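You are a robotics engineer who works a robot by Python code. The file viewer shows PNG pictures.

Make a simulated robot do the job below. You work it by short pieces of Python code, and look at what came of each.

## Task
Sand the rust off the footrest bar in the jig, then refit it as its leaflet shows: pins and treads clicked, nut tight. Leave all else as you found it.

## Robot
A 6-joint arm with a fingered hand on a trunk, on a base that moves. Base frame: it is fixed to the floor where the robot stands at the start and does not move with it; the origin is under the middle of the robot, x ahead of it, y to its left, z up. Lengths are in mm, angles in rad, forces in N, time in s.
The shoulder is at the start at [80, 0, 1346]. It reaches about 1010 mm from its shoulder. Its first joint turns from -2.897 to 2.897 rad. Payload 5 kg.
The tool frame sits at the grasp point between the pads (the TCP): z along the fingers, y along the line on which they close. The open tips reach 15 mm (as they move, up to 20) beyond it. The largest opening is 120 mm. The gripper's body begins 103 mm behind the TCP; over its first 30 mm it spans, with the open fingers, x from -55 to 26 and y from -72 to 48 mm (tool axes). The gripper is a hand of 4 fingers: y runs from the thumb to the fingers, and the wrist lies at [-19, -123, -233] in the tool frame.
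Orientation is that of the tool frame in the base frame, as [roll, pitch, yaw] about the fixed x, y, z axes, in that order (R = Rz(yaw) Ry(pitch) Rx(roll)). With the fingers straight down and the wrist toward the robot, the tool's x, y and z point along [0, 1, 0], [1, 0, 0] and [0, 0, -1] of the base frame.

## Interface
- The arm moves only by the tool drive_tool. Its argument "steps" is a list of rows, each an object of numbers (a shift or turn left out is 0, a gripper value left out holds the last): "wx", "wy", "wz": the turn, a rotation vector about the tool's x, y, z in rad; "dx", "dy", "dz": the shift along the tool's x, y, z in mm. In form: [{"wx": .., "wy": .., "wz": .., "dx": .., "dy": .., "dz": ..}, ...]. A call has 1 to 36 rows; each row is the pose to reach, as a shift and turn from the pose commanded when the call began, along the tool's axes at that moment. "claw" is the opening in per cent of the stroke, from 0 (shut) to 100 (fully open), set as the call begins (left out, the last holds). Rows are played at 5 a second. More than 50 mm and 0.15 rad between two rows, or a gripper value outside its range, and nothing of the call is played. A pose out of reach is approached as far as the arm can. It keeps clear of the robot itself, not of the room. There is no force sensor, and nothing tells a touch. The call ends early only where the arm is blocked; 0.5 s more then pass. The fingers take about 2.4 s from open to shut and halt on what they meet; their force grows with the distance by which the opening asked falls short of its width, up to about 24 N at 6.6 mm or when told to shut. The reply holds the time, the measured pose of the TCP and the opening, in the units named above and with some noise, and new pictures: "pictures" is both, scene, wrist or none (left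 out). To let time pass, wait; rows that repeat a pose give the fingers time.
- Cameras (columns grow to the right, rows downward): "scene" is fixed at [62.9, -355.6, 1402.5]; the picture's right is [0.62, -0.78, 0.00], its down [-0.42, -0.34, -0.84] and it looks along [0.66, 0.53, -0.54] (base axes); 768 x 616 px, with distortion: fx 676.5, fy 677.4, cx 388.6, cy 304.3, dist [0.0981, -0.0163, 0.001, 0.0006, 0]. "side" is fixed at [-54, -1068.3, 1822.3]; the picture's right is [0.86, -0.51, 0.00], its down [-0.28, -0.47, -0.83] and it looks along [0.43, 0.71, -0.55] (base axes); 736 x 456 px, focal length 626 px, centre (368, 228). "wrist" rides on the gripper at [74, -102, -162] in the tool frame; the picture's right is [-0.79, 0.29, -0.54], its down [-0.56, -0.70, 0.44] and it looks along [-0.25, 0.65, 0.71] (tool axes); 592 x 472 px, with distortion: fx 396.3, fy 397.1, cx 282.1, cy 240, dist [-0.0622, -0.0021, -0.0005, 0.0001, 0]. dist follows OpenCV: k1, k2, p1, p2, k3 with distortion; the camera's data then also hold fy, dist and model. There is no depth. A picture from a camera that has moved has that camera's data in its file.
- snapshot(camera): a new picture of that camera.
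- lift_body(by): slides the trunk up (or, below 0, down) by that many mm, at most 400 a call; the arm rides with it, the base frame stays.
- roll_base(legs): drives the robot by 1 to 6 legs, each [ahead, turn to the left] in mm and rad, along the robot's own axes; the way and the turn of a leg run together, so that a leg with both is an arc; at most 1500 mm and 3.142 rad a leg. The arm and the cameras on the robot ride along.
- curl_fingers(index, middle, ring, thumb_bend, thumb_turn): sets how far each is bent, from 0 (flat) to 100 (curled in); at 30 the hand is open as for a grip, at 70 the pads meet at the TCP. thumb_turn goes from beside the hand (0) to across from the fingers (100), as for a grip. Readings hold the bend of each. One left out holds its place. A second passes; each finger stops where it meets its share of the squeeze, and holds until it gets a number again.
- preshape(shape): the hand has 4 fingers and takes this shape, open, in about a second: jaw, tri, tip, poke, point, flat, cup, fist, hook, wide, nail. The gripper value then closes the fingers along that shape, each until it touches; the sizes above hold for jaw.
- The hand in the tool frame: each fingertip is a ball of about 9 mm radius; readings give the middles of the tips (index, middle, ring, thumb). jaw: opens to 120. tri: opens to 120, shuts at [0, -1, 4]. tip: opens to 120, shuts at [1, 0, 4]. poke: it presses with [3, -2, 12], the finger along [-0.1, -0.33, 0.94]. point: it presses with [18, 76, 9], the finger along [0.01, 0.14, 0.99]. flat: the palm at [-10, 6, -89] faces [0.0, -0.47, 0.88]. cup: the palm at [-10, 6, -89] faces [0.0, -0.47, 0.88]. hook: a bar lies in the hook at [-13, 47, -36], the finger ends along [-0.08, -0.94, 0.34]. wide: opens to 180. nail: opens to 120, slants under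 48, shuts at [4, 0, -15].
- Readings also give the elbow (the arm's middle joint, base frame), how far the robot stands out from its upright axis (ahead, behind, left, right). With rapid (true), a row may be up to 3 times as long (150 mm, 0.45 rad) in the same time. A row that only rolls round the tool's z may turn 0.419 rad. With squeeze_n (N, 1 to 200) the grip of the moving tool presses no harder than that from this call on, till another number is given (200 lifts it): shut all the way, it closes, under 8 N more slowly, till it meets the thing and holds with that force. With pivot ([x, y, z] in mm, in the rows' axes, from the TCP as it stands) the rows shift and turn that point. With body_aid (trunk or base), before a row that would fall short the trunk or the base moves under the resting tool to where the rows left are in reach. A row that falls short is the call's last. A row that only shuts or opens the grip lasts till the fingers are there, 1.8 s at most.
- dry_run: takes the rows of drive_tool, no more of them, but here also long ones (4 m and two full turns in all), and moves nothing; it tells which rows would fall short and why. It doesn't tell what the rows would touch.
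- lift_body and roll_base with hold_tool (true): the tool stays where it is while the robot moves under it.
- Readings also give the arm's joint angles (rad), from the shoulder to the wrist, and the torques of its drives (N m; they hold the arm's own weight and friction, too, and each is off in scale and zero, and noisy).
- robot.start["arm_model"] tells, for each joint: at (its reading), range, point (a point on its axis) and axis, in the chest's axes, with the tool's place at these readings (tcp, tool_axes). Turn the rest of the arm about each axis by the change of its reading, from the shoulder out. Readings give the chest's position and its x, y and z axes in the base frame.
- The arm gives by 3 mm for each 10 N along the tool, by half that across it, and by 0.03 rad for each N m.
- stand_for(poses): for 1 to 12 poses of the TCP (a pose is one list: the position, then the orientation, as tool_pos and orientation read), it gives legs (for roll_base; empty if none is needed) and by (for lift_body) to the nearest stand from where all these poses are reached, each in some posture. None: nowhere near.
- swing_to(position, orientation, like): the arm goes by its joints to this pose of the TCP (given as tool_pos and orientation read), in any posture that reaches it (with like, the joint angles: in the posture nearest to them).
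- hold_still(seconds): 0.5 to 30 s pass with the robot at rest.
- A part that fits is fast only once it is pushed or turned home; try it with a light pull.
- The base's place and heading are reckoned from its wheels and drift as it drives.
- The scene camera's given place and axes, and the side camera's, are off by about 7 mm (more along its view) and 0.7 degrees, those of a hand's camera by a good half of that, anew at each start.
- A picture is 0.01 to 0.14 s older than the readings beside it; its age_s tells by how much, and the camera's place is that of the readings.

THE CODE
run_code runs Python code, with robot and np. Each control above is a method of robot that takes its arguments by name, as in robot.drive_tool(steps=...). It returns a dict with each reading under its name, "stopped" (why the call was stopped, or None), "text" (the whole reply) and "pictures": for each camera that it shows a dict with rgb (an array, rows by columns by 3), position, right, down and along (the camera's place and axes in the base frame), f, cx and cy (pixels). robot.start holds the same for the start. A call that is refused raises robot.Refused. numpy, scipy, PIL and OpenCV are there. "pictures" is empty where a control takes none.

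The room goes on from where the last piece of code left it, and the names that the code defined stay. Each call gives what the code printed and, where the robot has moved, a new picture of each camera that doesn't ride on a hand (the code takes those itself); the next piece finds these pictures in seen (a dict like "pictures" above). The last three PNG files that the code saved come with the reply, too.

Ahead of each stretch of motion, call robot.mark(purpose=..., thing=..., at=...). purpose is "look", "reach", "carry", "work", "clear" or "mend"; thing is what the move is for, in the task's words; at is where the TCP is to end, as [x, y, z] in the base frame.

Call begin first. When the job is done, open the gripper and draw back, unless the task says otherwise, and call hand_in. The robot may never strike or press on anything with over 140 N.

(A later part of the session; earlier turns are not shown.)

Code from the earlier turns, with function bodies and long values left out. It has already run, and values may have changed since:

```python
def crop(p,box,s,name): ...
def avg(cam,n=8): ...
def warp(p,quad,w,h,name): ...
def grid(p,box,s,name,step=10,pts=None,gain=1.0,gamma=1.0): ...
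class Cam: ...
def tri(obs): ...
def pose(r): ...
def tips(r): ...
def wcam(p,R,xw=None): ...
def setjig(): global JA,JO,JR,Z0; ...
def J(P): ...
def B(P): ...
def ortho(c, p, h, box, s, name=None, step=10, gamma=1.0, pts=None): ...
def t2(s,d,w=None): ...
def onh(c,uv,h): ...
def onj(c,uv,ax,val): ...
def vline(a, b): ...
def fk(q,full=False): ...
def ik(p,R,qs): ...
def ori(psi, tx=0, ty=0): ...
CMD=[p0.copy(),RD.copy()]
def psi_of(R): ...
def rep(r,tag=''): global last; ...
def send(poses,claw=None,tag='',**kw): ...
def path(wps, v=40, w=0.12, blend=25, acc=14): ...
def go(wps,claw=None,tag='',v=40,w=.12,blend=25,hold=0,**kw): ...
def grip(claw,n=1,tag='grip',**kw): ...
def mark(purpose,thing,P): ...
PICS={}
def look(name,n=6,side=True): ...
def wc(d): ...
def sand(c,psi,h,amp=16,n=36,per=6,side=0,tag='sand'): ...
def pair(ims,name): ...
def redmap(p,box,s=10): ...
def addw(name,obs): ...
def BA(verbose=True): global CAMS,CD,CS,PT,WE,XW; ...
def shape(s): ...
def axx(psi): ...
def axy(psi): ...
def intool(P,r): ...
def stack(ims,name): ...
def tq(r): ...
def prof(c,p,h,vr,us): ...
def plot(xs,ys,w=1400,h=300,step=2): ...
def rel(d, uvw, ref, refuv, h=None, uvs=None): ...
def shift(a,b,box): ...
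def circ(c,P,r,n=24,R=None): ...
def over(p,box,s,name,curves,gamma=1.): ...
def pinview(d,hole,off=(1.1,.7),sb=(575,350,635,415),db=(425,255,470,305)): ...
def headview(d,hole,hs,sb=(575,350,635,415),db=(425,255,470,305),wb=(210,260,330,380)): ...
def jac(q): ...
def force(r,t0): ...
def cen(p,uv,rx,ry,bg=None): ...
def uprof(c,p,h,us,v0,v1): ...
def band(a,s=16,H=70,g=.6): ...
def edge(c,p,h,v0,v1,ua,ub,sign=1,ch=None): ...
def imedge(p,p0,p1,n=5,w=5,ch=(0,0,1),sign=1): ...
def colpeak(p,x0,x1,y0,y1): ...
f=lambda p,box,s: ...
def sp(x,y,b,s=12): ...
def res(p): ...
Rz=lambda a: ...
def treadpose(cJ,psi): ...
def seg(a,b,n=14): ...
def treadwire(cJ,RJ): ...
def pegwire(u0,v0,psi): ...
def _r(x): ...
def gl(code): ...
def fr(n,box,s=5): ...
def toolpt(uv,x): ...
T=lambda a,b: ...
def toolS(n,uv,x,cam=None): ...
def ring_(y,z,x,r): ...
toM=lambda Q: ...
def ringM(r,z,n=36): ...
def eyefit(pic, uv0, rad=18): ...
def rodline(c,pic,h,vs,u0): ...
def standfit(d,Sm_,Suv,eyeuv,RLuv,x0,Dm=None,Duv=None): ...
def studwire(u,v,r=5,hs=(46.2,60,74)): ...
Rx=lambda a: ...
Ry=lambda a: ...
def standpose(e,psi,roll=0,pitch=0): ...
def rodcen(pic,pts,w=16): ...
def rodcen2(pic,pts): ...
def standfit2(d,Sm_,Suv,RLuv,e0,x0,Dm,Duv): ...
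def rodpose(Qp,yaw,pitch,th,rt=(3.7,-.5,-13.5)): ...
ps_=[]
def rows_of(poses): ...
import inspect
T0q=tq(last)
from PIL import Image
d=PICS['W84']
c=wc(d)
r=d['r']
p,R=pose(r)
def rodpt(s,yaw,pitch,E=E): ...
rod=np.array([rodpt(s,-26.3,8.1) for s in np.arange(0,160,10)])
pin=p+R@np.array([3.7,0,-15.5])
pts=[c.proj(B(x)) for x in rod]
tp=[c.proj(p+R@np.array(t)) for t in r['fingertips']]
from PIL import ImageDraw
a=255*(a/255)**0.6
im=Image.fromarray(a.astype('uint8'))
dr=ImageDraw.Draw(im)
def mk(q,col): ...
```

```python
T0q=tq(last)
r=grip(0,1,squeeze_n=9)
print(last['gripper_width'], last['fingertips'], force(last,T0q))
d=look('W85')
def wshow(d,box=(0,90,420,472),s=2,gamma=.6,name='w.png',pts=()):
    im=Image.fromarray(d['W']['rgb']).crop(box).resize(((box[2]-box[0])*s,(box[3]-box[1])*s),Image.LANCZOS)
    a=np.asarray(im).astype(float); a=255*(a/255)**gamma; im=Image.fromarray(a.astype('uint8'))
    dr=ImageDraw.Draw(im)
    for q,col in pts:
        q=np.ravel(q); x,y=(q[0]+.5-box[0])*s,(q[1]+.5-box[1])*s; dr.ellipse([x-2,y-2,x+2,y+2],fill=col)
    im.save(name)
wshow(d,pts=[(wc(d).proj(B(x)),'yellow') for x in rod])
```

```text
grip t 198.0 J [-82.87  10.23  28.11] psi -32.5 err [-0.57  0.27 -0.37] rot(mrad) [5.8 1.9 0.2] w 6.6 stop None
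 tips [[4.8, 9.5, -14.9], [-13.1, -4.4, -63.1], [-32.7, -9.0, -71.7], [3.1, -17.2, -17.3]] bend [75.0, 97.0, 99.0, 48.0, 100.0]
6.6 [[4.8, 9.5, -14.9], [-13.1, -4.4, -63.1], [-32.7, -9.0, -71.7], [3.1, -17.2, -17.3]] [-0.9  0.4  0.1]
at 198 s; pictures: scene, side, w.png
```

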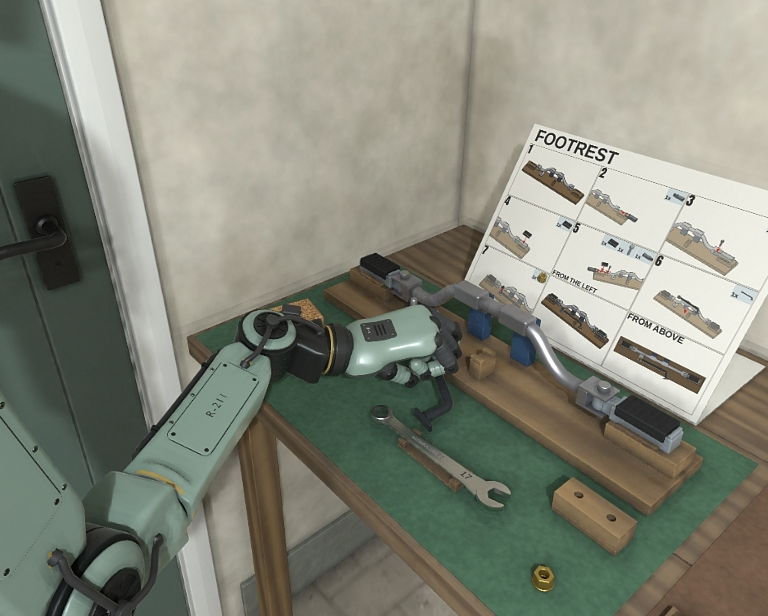

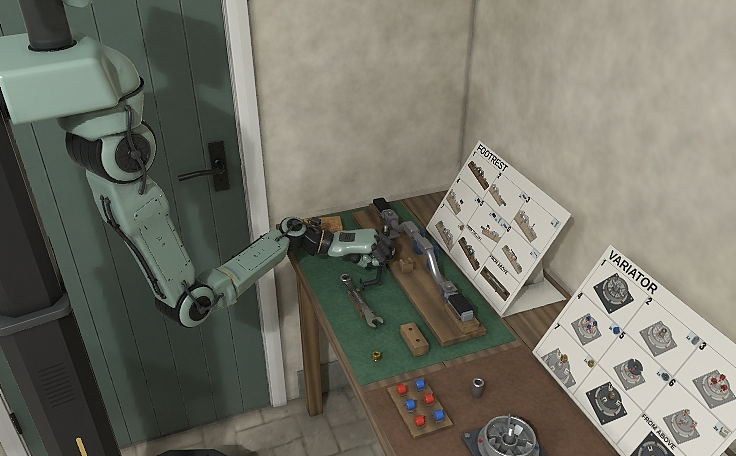

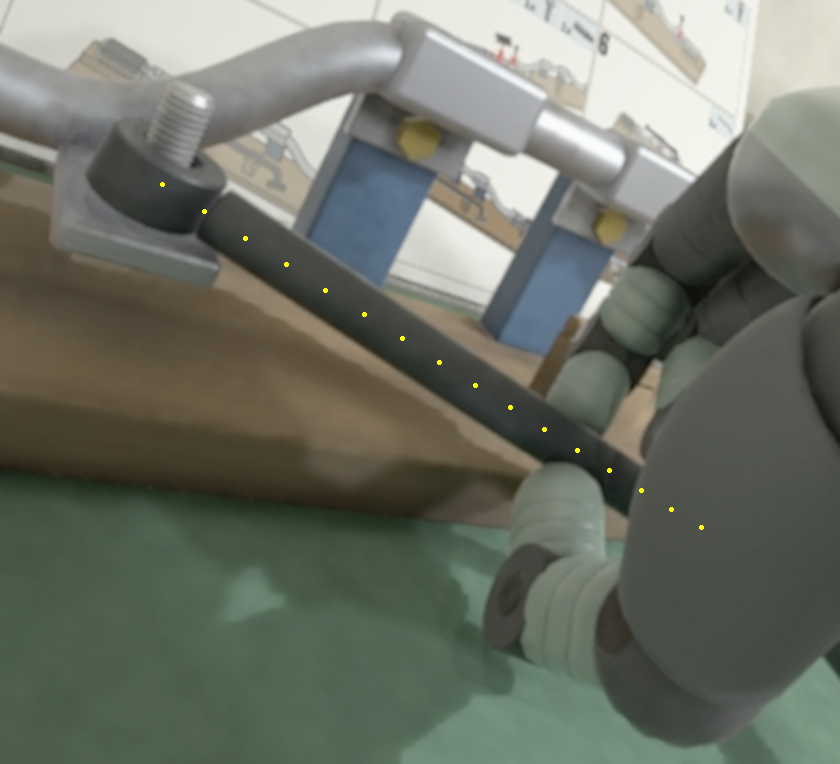

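```python
rt=(3.7,-3.5,-15.5)
Qc=J(CMD[0]+CMD[1]@np.array(rt)); E0=np.array([-41.5,112.0,54.6])
v_=Qc-E0; S_=np.linalg.norm(v_); yaw0=np.degrees(np.arctan2(v_[0],-v_[1])); pit0=np.degrees(np.arcsin(-v_[2]/S_))
print(Qc.round(1),S_,yaw0,pit0)
def swing(yaw,pitch,th,eh):
    E=np.array([-41.5,112.0,eh])
    return rodpose(E+Rz(yaw)@Rx(pitch)@np.array([0,-S_,0.]),yaw,pitch,th,rt)
p0,R0=swing(yaw0,pit0,38,54.6)
from scipy.spatial.transform import Rotation as Rot
print(np.round(p0-CMD[0],2), np.degrees(Rot.from_matrix(CMD[1].T@R0).as_rotvec()).round(2))
keys=[(yaw0,pit0-1.5,38,54.4),(yaw0+.3,pit0-4,38.5,54.0),(yaw0+1.5,1.5,39,53.6),(yaw0+4,-1.5,39.5,53.6),(-20.5,-3.2,40.3,53.8),(-16.5,-4,41,54),(-13,-4,41.6,54),(-11,-4,42,54)]
ps_=[swing(*k) for k in keys]
for p,R in ps_: print(J(p).round(1))
print(robot.dry_run(steps=rows_of(ps_))['text'])
```

```text
[-92.3  17.4  39. ] 108.51231431598019 -28.259399870897237 8.290835986208691
[-0.29 -0.26 -0.01] [-0.28 -1.04  1.65]
[-82.9   9.1  31.1]
[-82.7   8.   35.7]
[-80.8   6.5  40.8]
[-76.2   4.3  46.8]
[-69.    2.1  50.5]
[-61.2   0.4  52.4]
[-54.2  -0.6  52.6]
[-50.2  -1.   52.7]
every row is in reach
fingertips at the last pose, as now bent (base frame): [[714.0, 36.0, 869.0], [669.0, 37.0, 897.0], [653.0, 21.0, 902.0], [693.0, 41.0, 853.0]]
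at 198 s; pictures: scene, side
```

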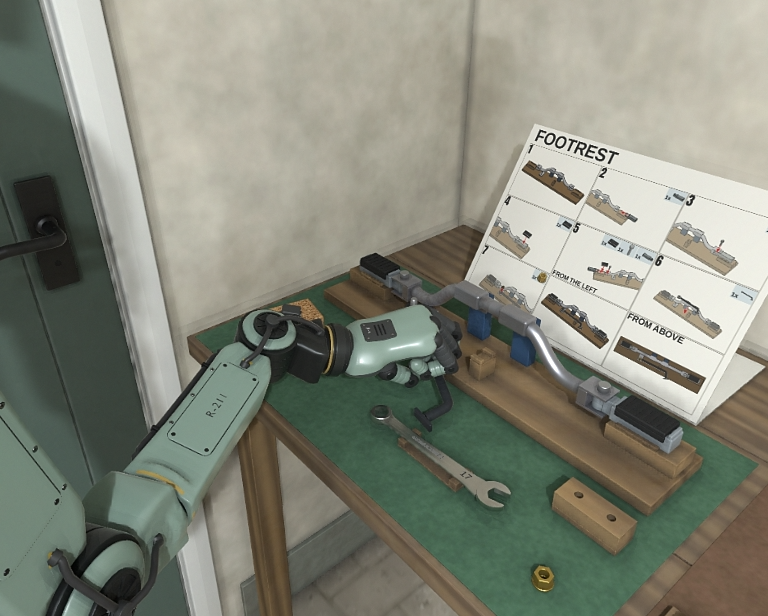

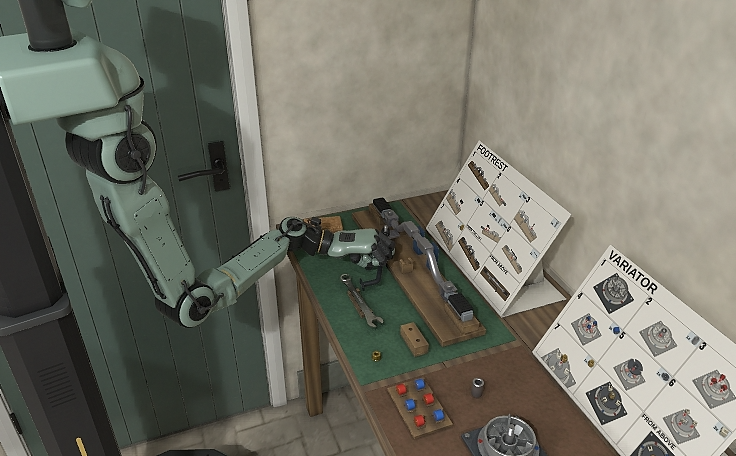

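```python
pf,Rf=swing(0,0,42,52.8)
mark('carry','side stand',J(pf))
T0q=tq(last)
r=send(ps_,None,'swing')
print(last['gripper_width'], last['fingertips'], force(last,T0q))
d=look('W86')
def rodpts(yaw,pitch,eh,E=(-41.7,112.0)): return np.array([rodpt(s,yaw,pitch,np.array([E[0],E[1],eh])) for s in np.arange(0,170,10)])
rod=rodpts(-11,-4,53.6)
wshow(d,pts=[(wc(d).proj(B(x)),'yellow') for x in rod])
grid(d['S'],(380,270,560,420),5,'s.png',step=20,pts=[CS.proj(B(x)) for x in rod])
grid(d['D'],(350,200,450,290),9,'d.png',step=20,pts=[CD.proj(B(x)) for x in rod])
```

```text
swing t 200.1 J [-51.72  -2.45  52.51] psi -7.6 err [-1.47 -1.46 -0.17] rot(mrad) [-1.5  1.4  2.6] w 6.2 stop None
6.2 [[4.8, 9.5, -14.9], [-12.3, -2.3, -68.8], [-33.0, -5.2, -78.3], [3.1, -17.2, -17.3]] [1.7 0.1 1.9]
at 200 s; pictures: scene, side, w.png, s.png, d.png
```

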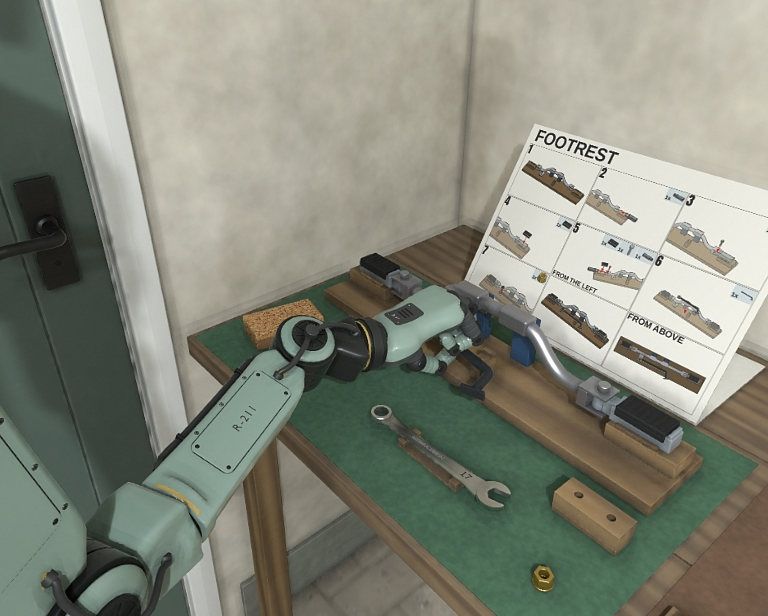

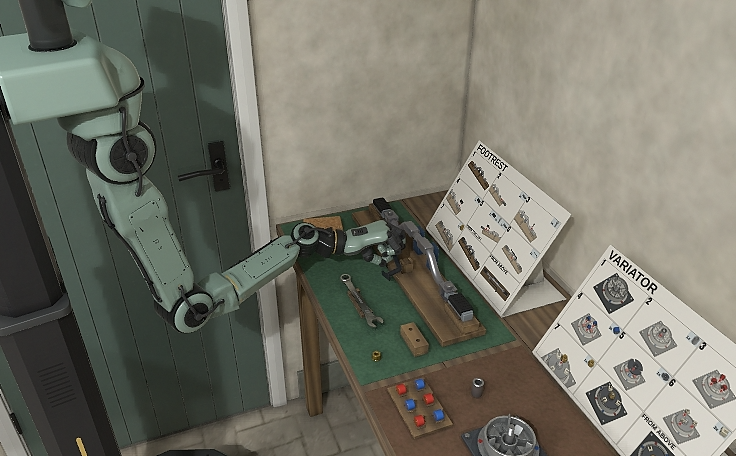

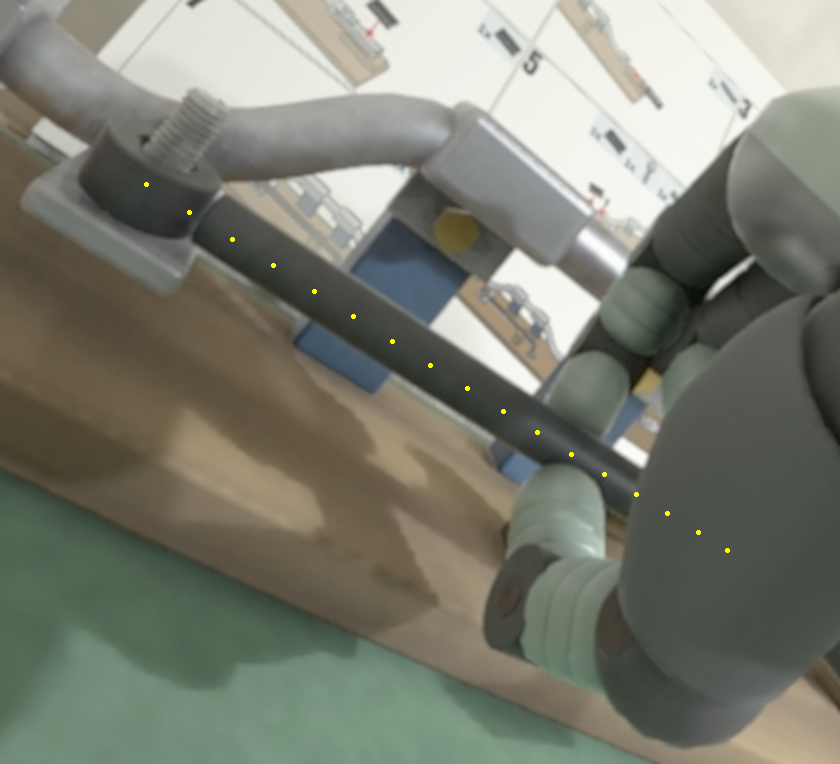

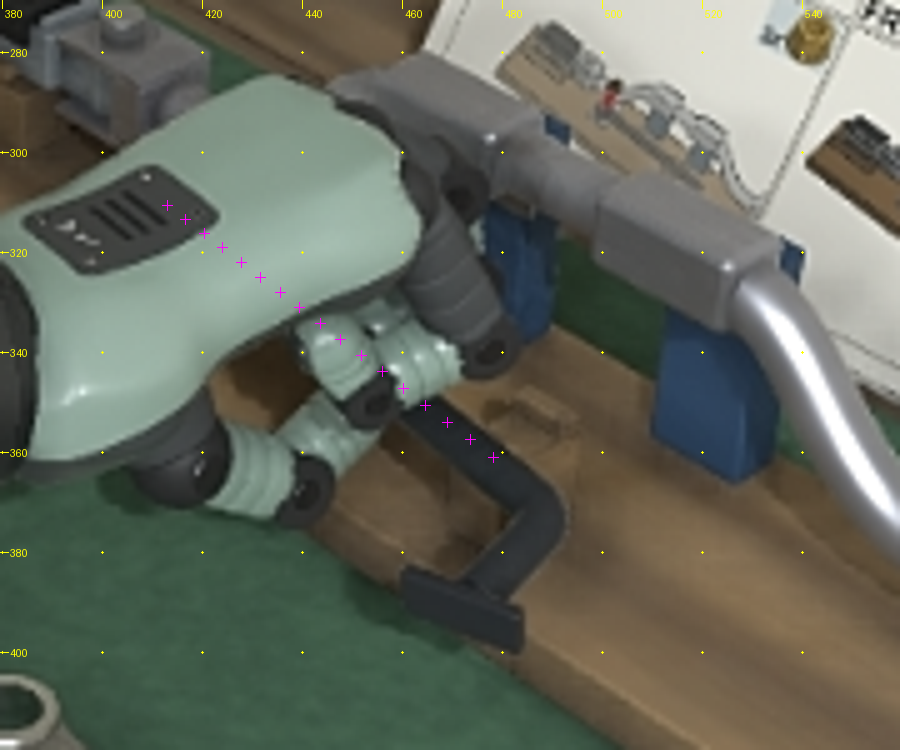

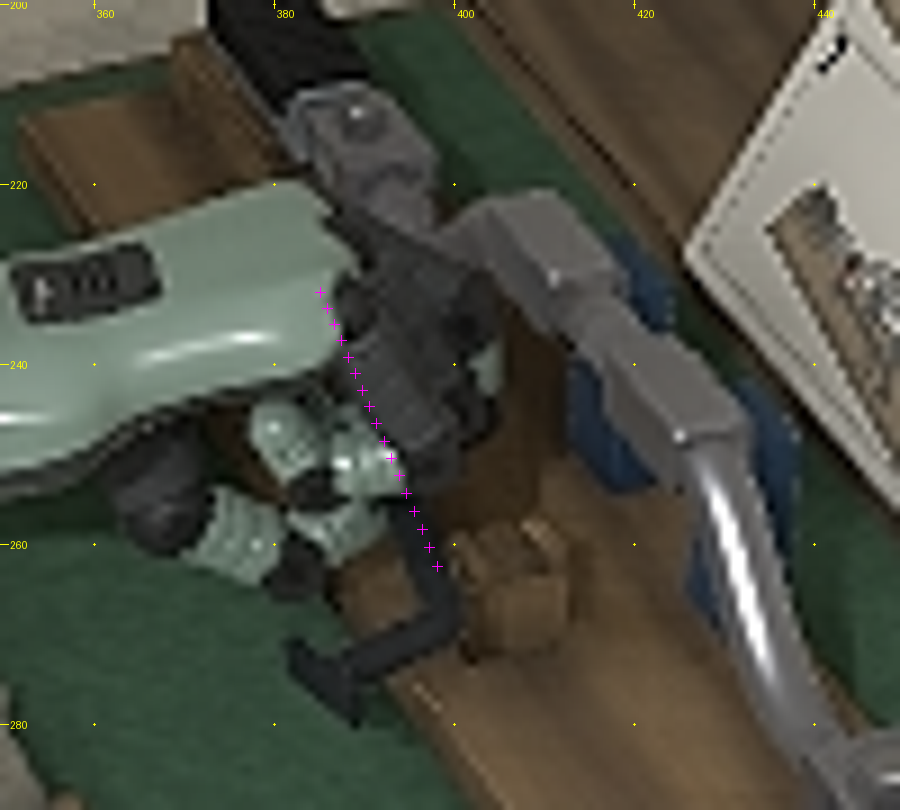

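```python
keys=[(-8,-4,42,54),(-4.5,-4,42,54),(-1.5,-3.8,42,53.9),(0.2,-3.2,42,53.7)]
ps_=[swing(*k) for k in keys]
T0q=tq(last)
r=send(ps_,None,'swing')
print(last['gripper_width'], last['fingertips'], force(last,T0q))
d=look('W87')
rod=rodpts(0,-3.2,53.4)
wshow(d,pts=[(wc(d).proj(B(x)),'yellow') for x in rod])
crad=[(u,v,52.5) for u in (-50,-34) for v in (-36,-18)]
grid(d['S'],(420,290,540,400),7,'s.png',step=20,pts=[CS.proj(B(x)) for x in list(rod)+crad],gamma=.7)
grid(d['D'],(365,215,445,290),11,'d.png',step=20,pts=[CD.proj(B(x)) for x in list(rod)+crad],gamma=.7)
```

```text
swing t 201.6 J [-29.03  -1.65  49.81] psi 2.7 err [-0.9  -1.15 -0.99] rot(mrad) [1.6 1.2 4.4] w 6.2 stop None
6.2 [[4.8, 9.5, -14.9], [-12.3, -2.3, -68.8], [-33.0, -5.2, -78.3], [3.1, -17.2, -17.3]] [1.2 1.8 0.4]
at 202 s; pictures: scene, side, w.png, s.png, d.png
```

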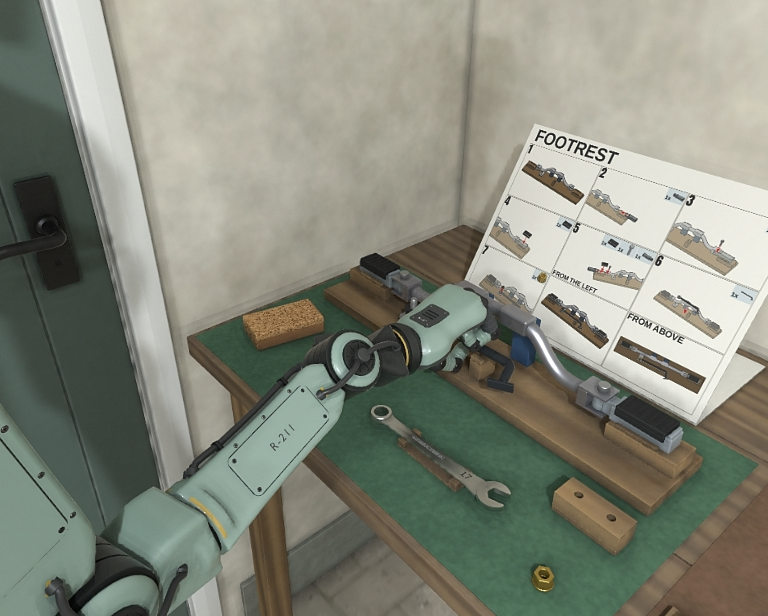

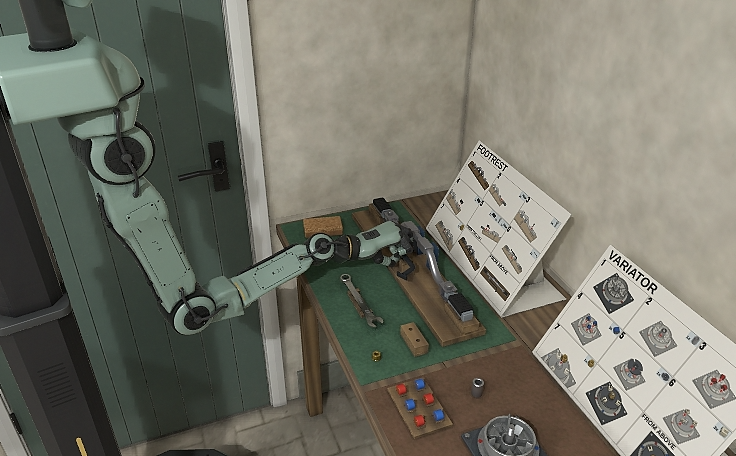

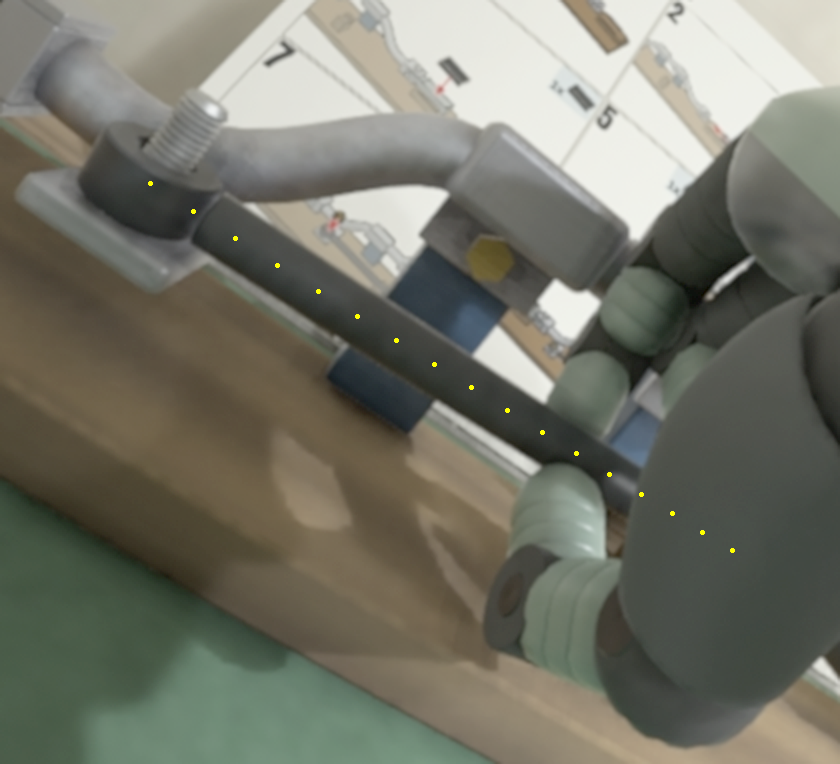

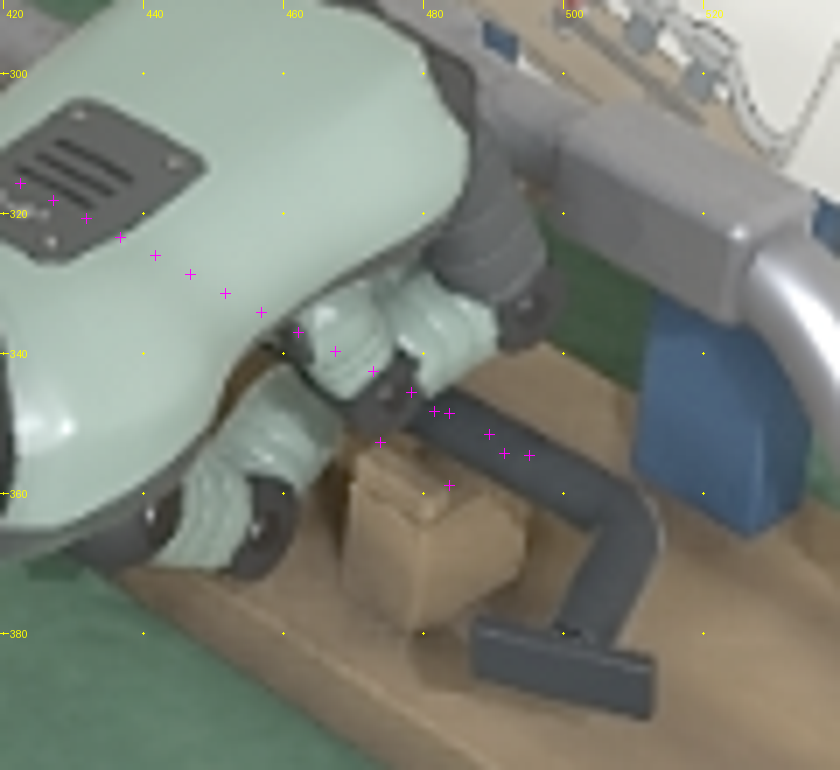

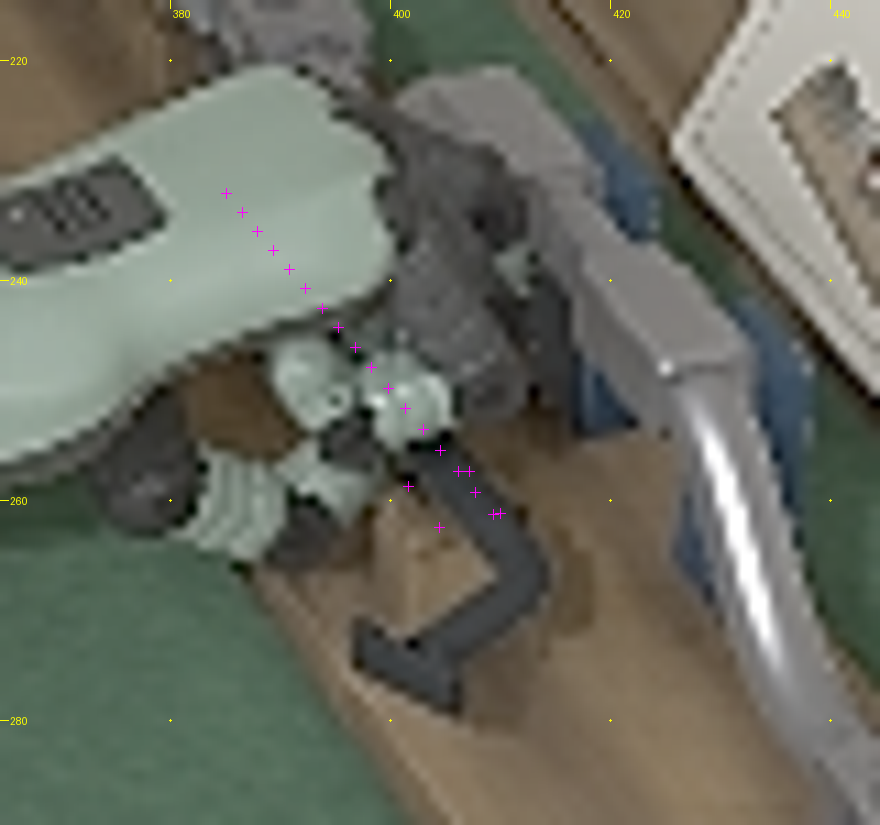

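```python
keys=[(0.2,-2,42,53.4),(0.2,-0.8,42,53.2),(0.2,0.0,42,53.0)]
ps_=[swing(*k) for k in keys]
T0q=tq(last)
r=send(ps_,None,'lower')
print(last['gripper_width'], last['fingertips'], force(last,T0q))
d=look('W88')
rod=rodpts(0,0,52.7)
wshow(d,pts=[(wc(d).proj(B(x)),'yellow') for x in rod])
grid(d['S'],(420,290,540,400),7,'s.png',step=20,pts=[CS.proj(B(x)) for x in list(rod)],gamma=.7)
grid(d['D'],(365,215,445,290),11,'d.png',step=20,pts=[CD.proj(B(x)) for x in list(rod)],gamma=.7)
```

```text
lower t 202.4 J [-28.76  -0.89  43.11] psi 0.3 err [-0.62 -0.73 -0.72] rot(mrad) [-0.6 -3.2 -0.9] w 6.2 stop None
6.2 [[4.8, 9.5, -14.9], [-12.3, -2.3, -68.8], [-33.0, -5.2, -78.3], [3.1, -17.2, -17.3]] [-1.9 -0.2 -0.3]
at 202 s; pictures: scene, side, w.png, s.png, d.png
```

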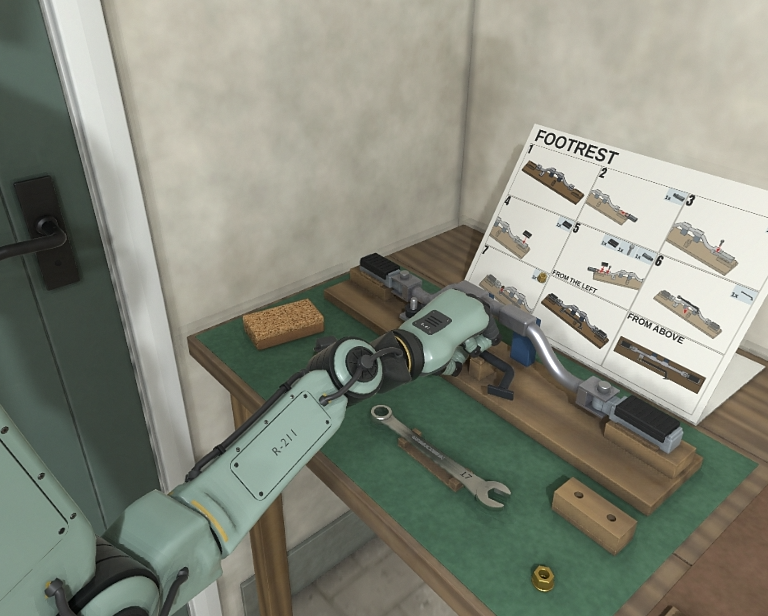

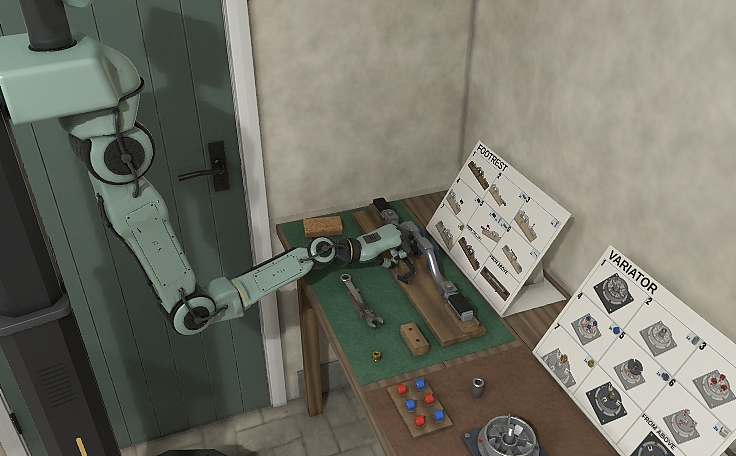

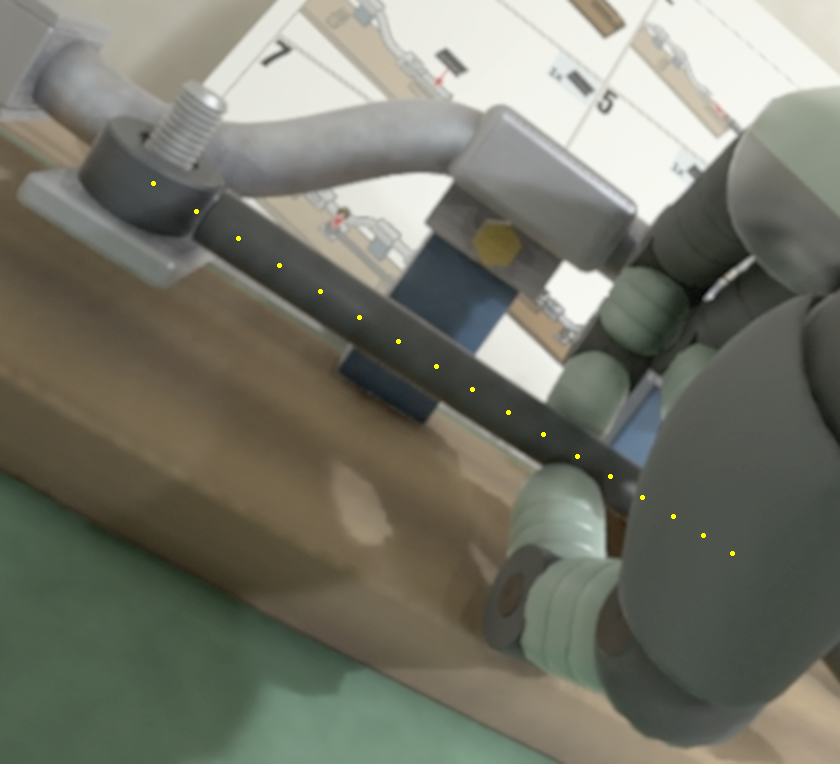

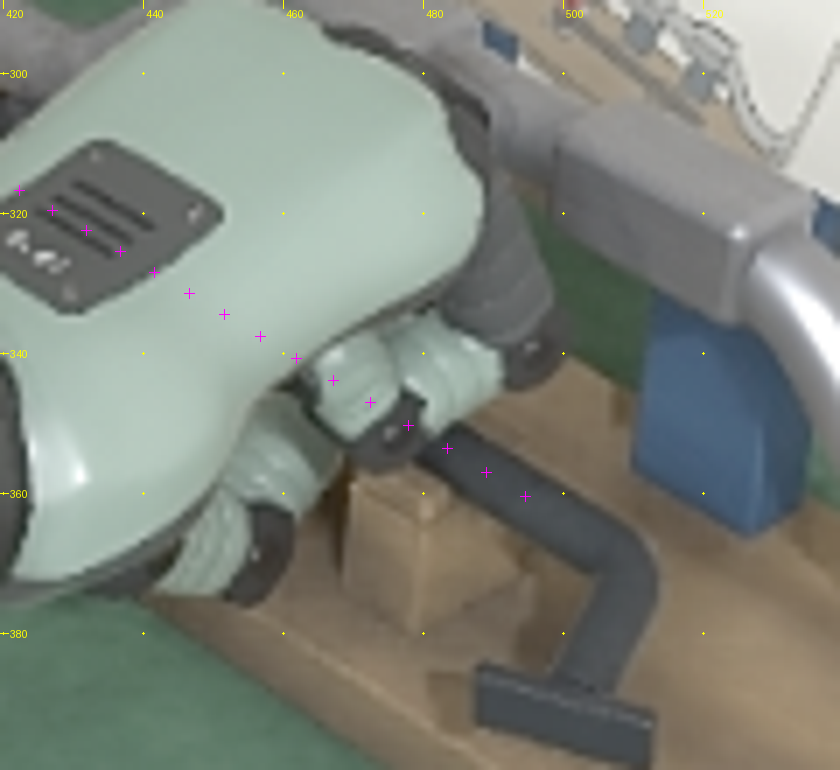

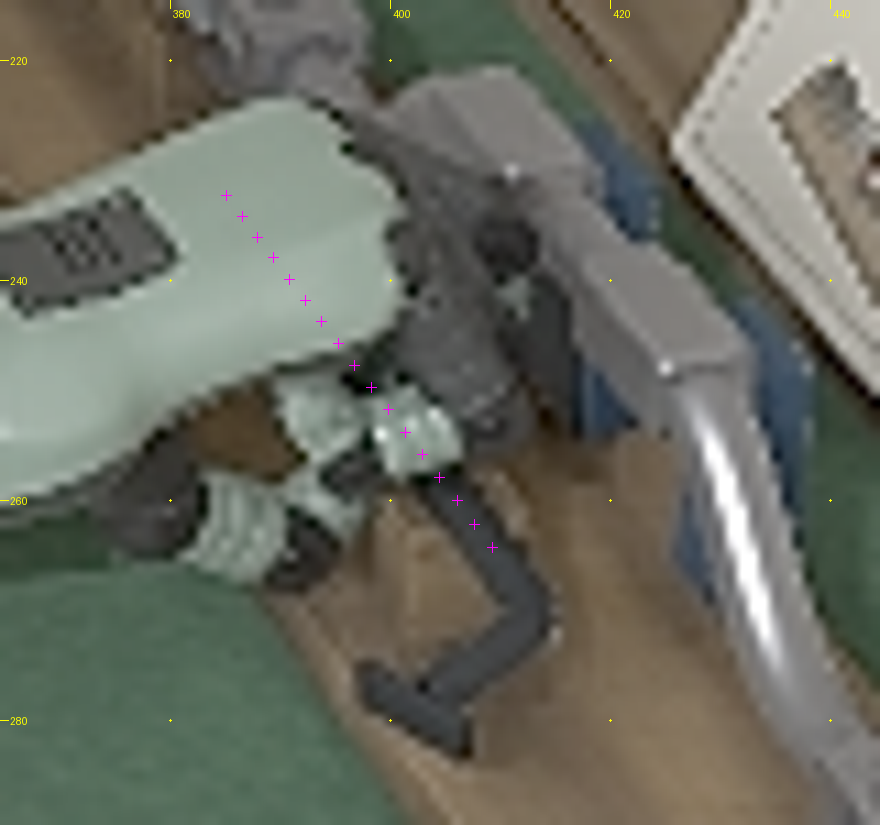

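```python
p,R=CMD[0].copy(),CMD[1].copy()
pe=p+R@np.array([0,-1.5,-62])
mark('clear','side stand',J(pe))
T0q=tq(last)
r=send([(p+R@np.array([0,-.7,0]),R),(p+R@np.array([0,-1.5,0]),R),(p+R@np.array([0,-1.5,-0.3]),R)],14,'open')
print(last['gripper_width'], last['fingertips'], force(last,T0q))
ok=last['gripper_width']>13
if ok:
    r=send([(p+R@np.array([0,-1.5,-z]),R) for z in (4,10,19,32,48,62)],None,'back')
d=look('W89')
wshow(d,box=(0,60,592,472),pts=[(wc(d).proj(B(x)),'yellow') for x in rod])
grid(d['S'],(390,280,540,410),6,'s.png',step=20,pts=[CS.proj(B(x)) for x in list(rod)],gamma=.7)
grid(d['D'],(365,215,445,290),11,'d.png',step=20,pts=[CD.proj(B(x)) for x in list(rod)],gamma=.7)
```

```text
open t 203.9 J [-29.88  -0.27  42.91] psi 0.4 err [-0.43 -0.1  -0.14] rot(mrad) [ 1.4 -4.7 -2.2] w 18.4 stop None
18.4 [[4.6, 14.8, -14.4], [-12.3, -2.3, -68.8], [-33.0, -5.2, -78.3], [3.7, -22.2, -17.4]] [ 2.5  0.5 -4.5]
back t 205.6 J [-70.82  -2.24  87.81] psi 0.1 err [-0.09 -1.92 -1.09] rot(mrad) [ 0.5 -5.2  1.3] w 17.5 stop None
at 206 s; pictures: scene, side, w.png, s.png, d.png
```

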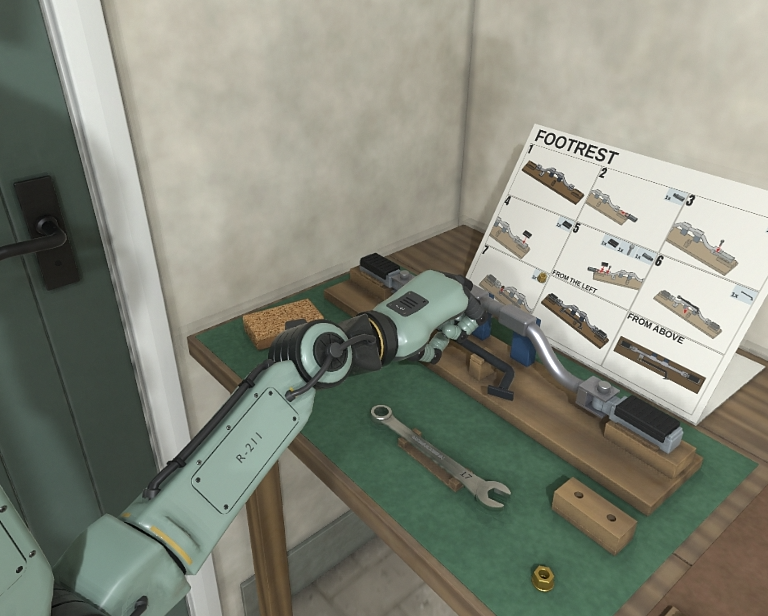

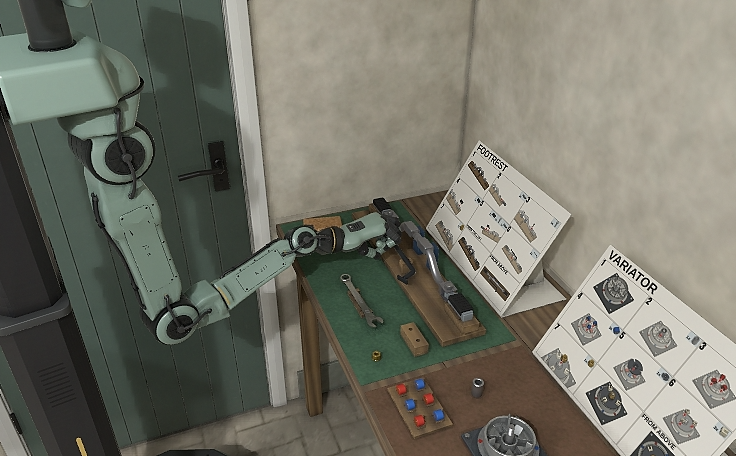

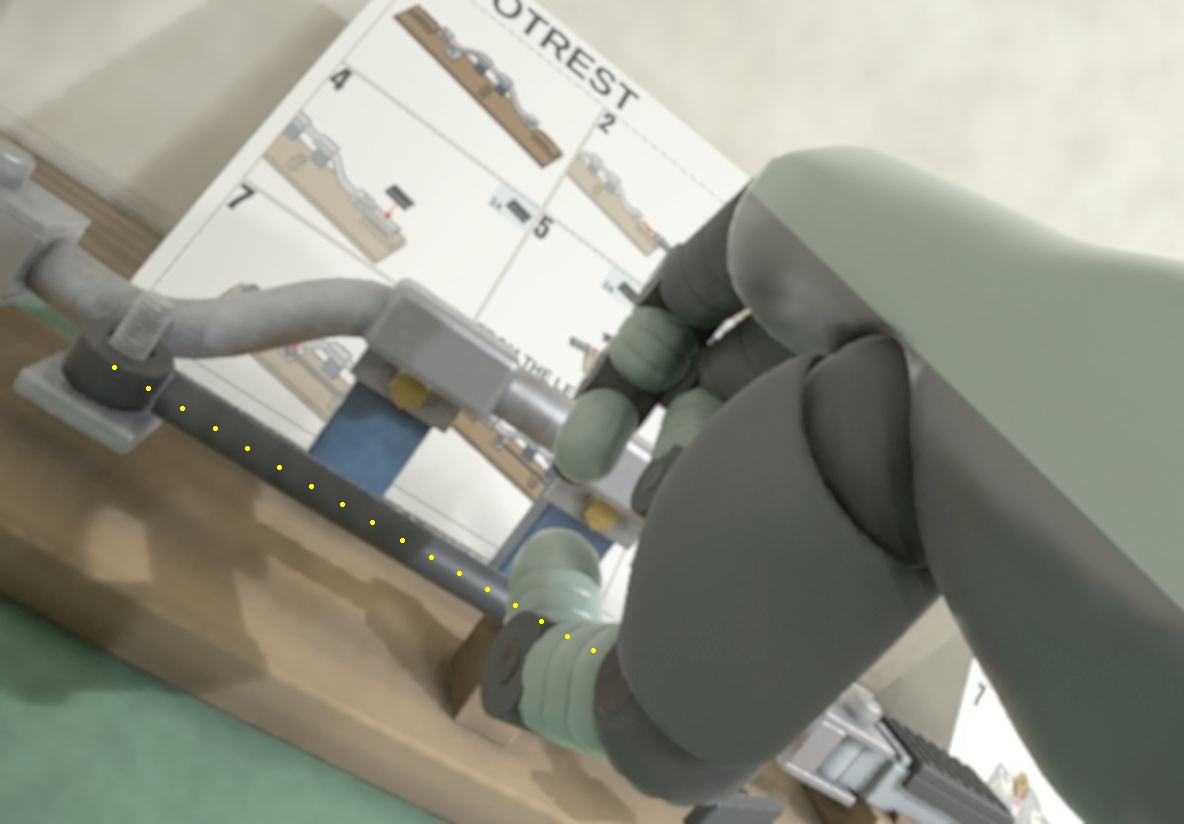

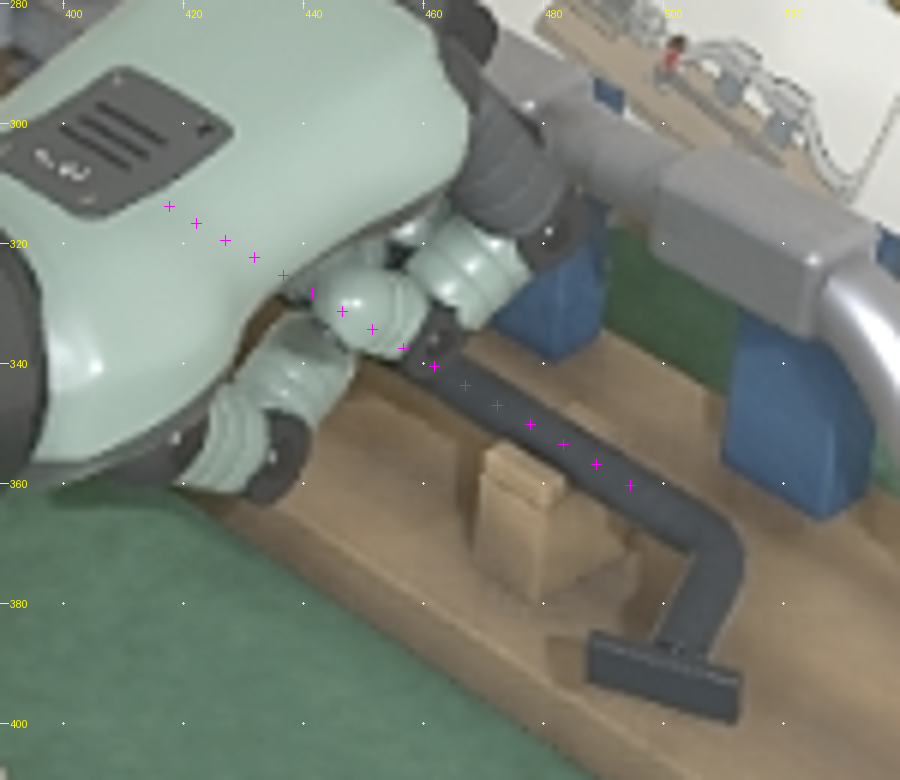

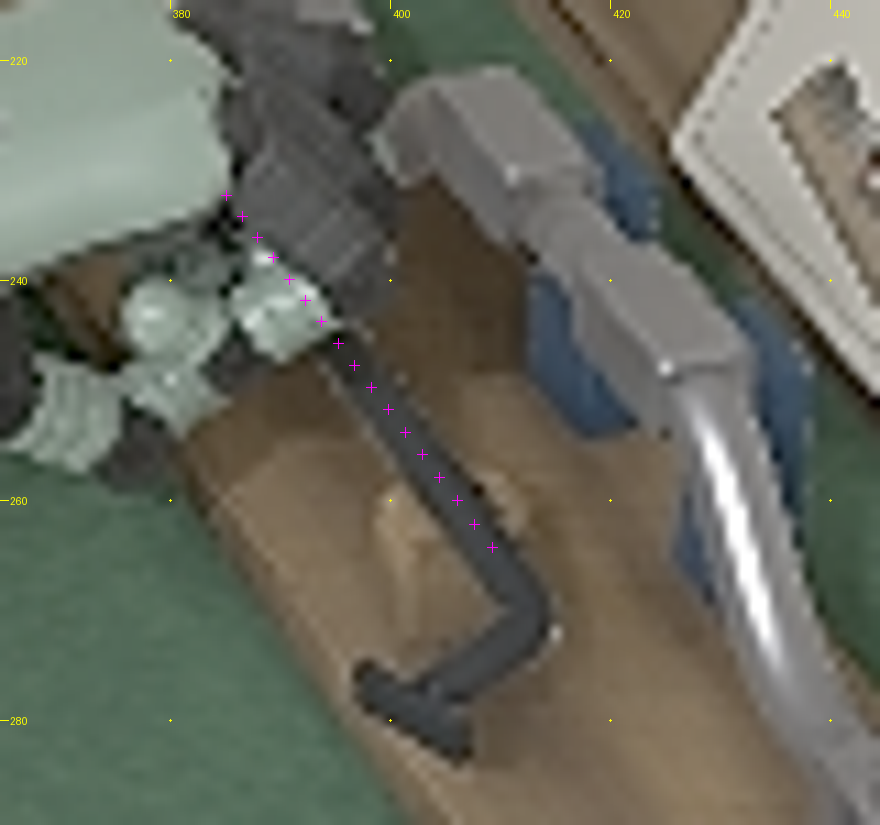

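```python
d=look('W90',n=12)
grid(d['S'],(521,555,565,599),20,'s.png',step=4,gamma=.8)
grid(d['D'],(364,344,390,370),30,'d.png',step=4,gamma=.8)
grid(d['S'],(360,390,530,530),6,'w.png',step=20,gamma=.8)
print(J(CS.t), J(CD.t))
```

```text
[-638.1  -496.23  607.03] [ -623.57 -1216.4   1022.26]
at 206 s; pictures: s.png, d.png, w.png
```

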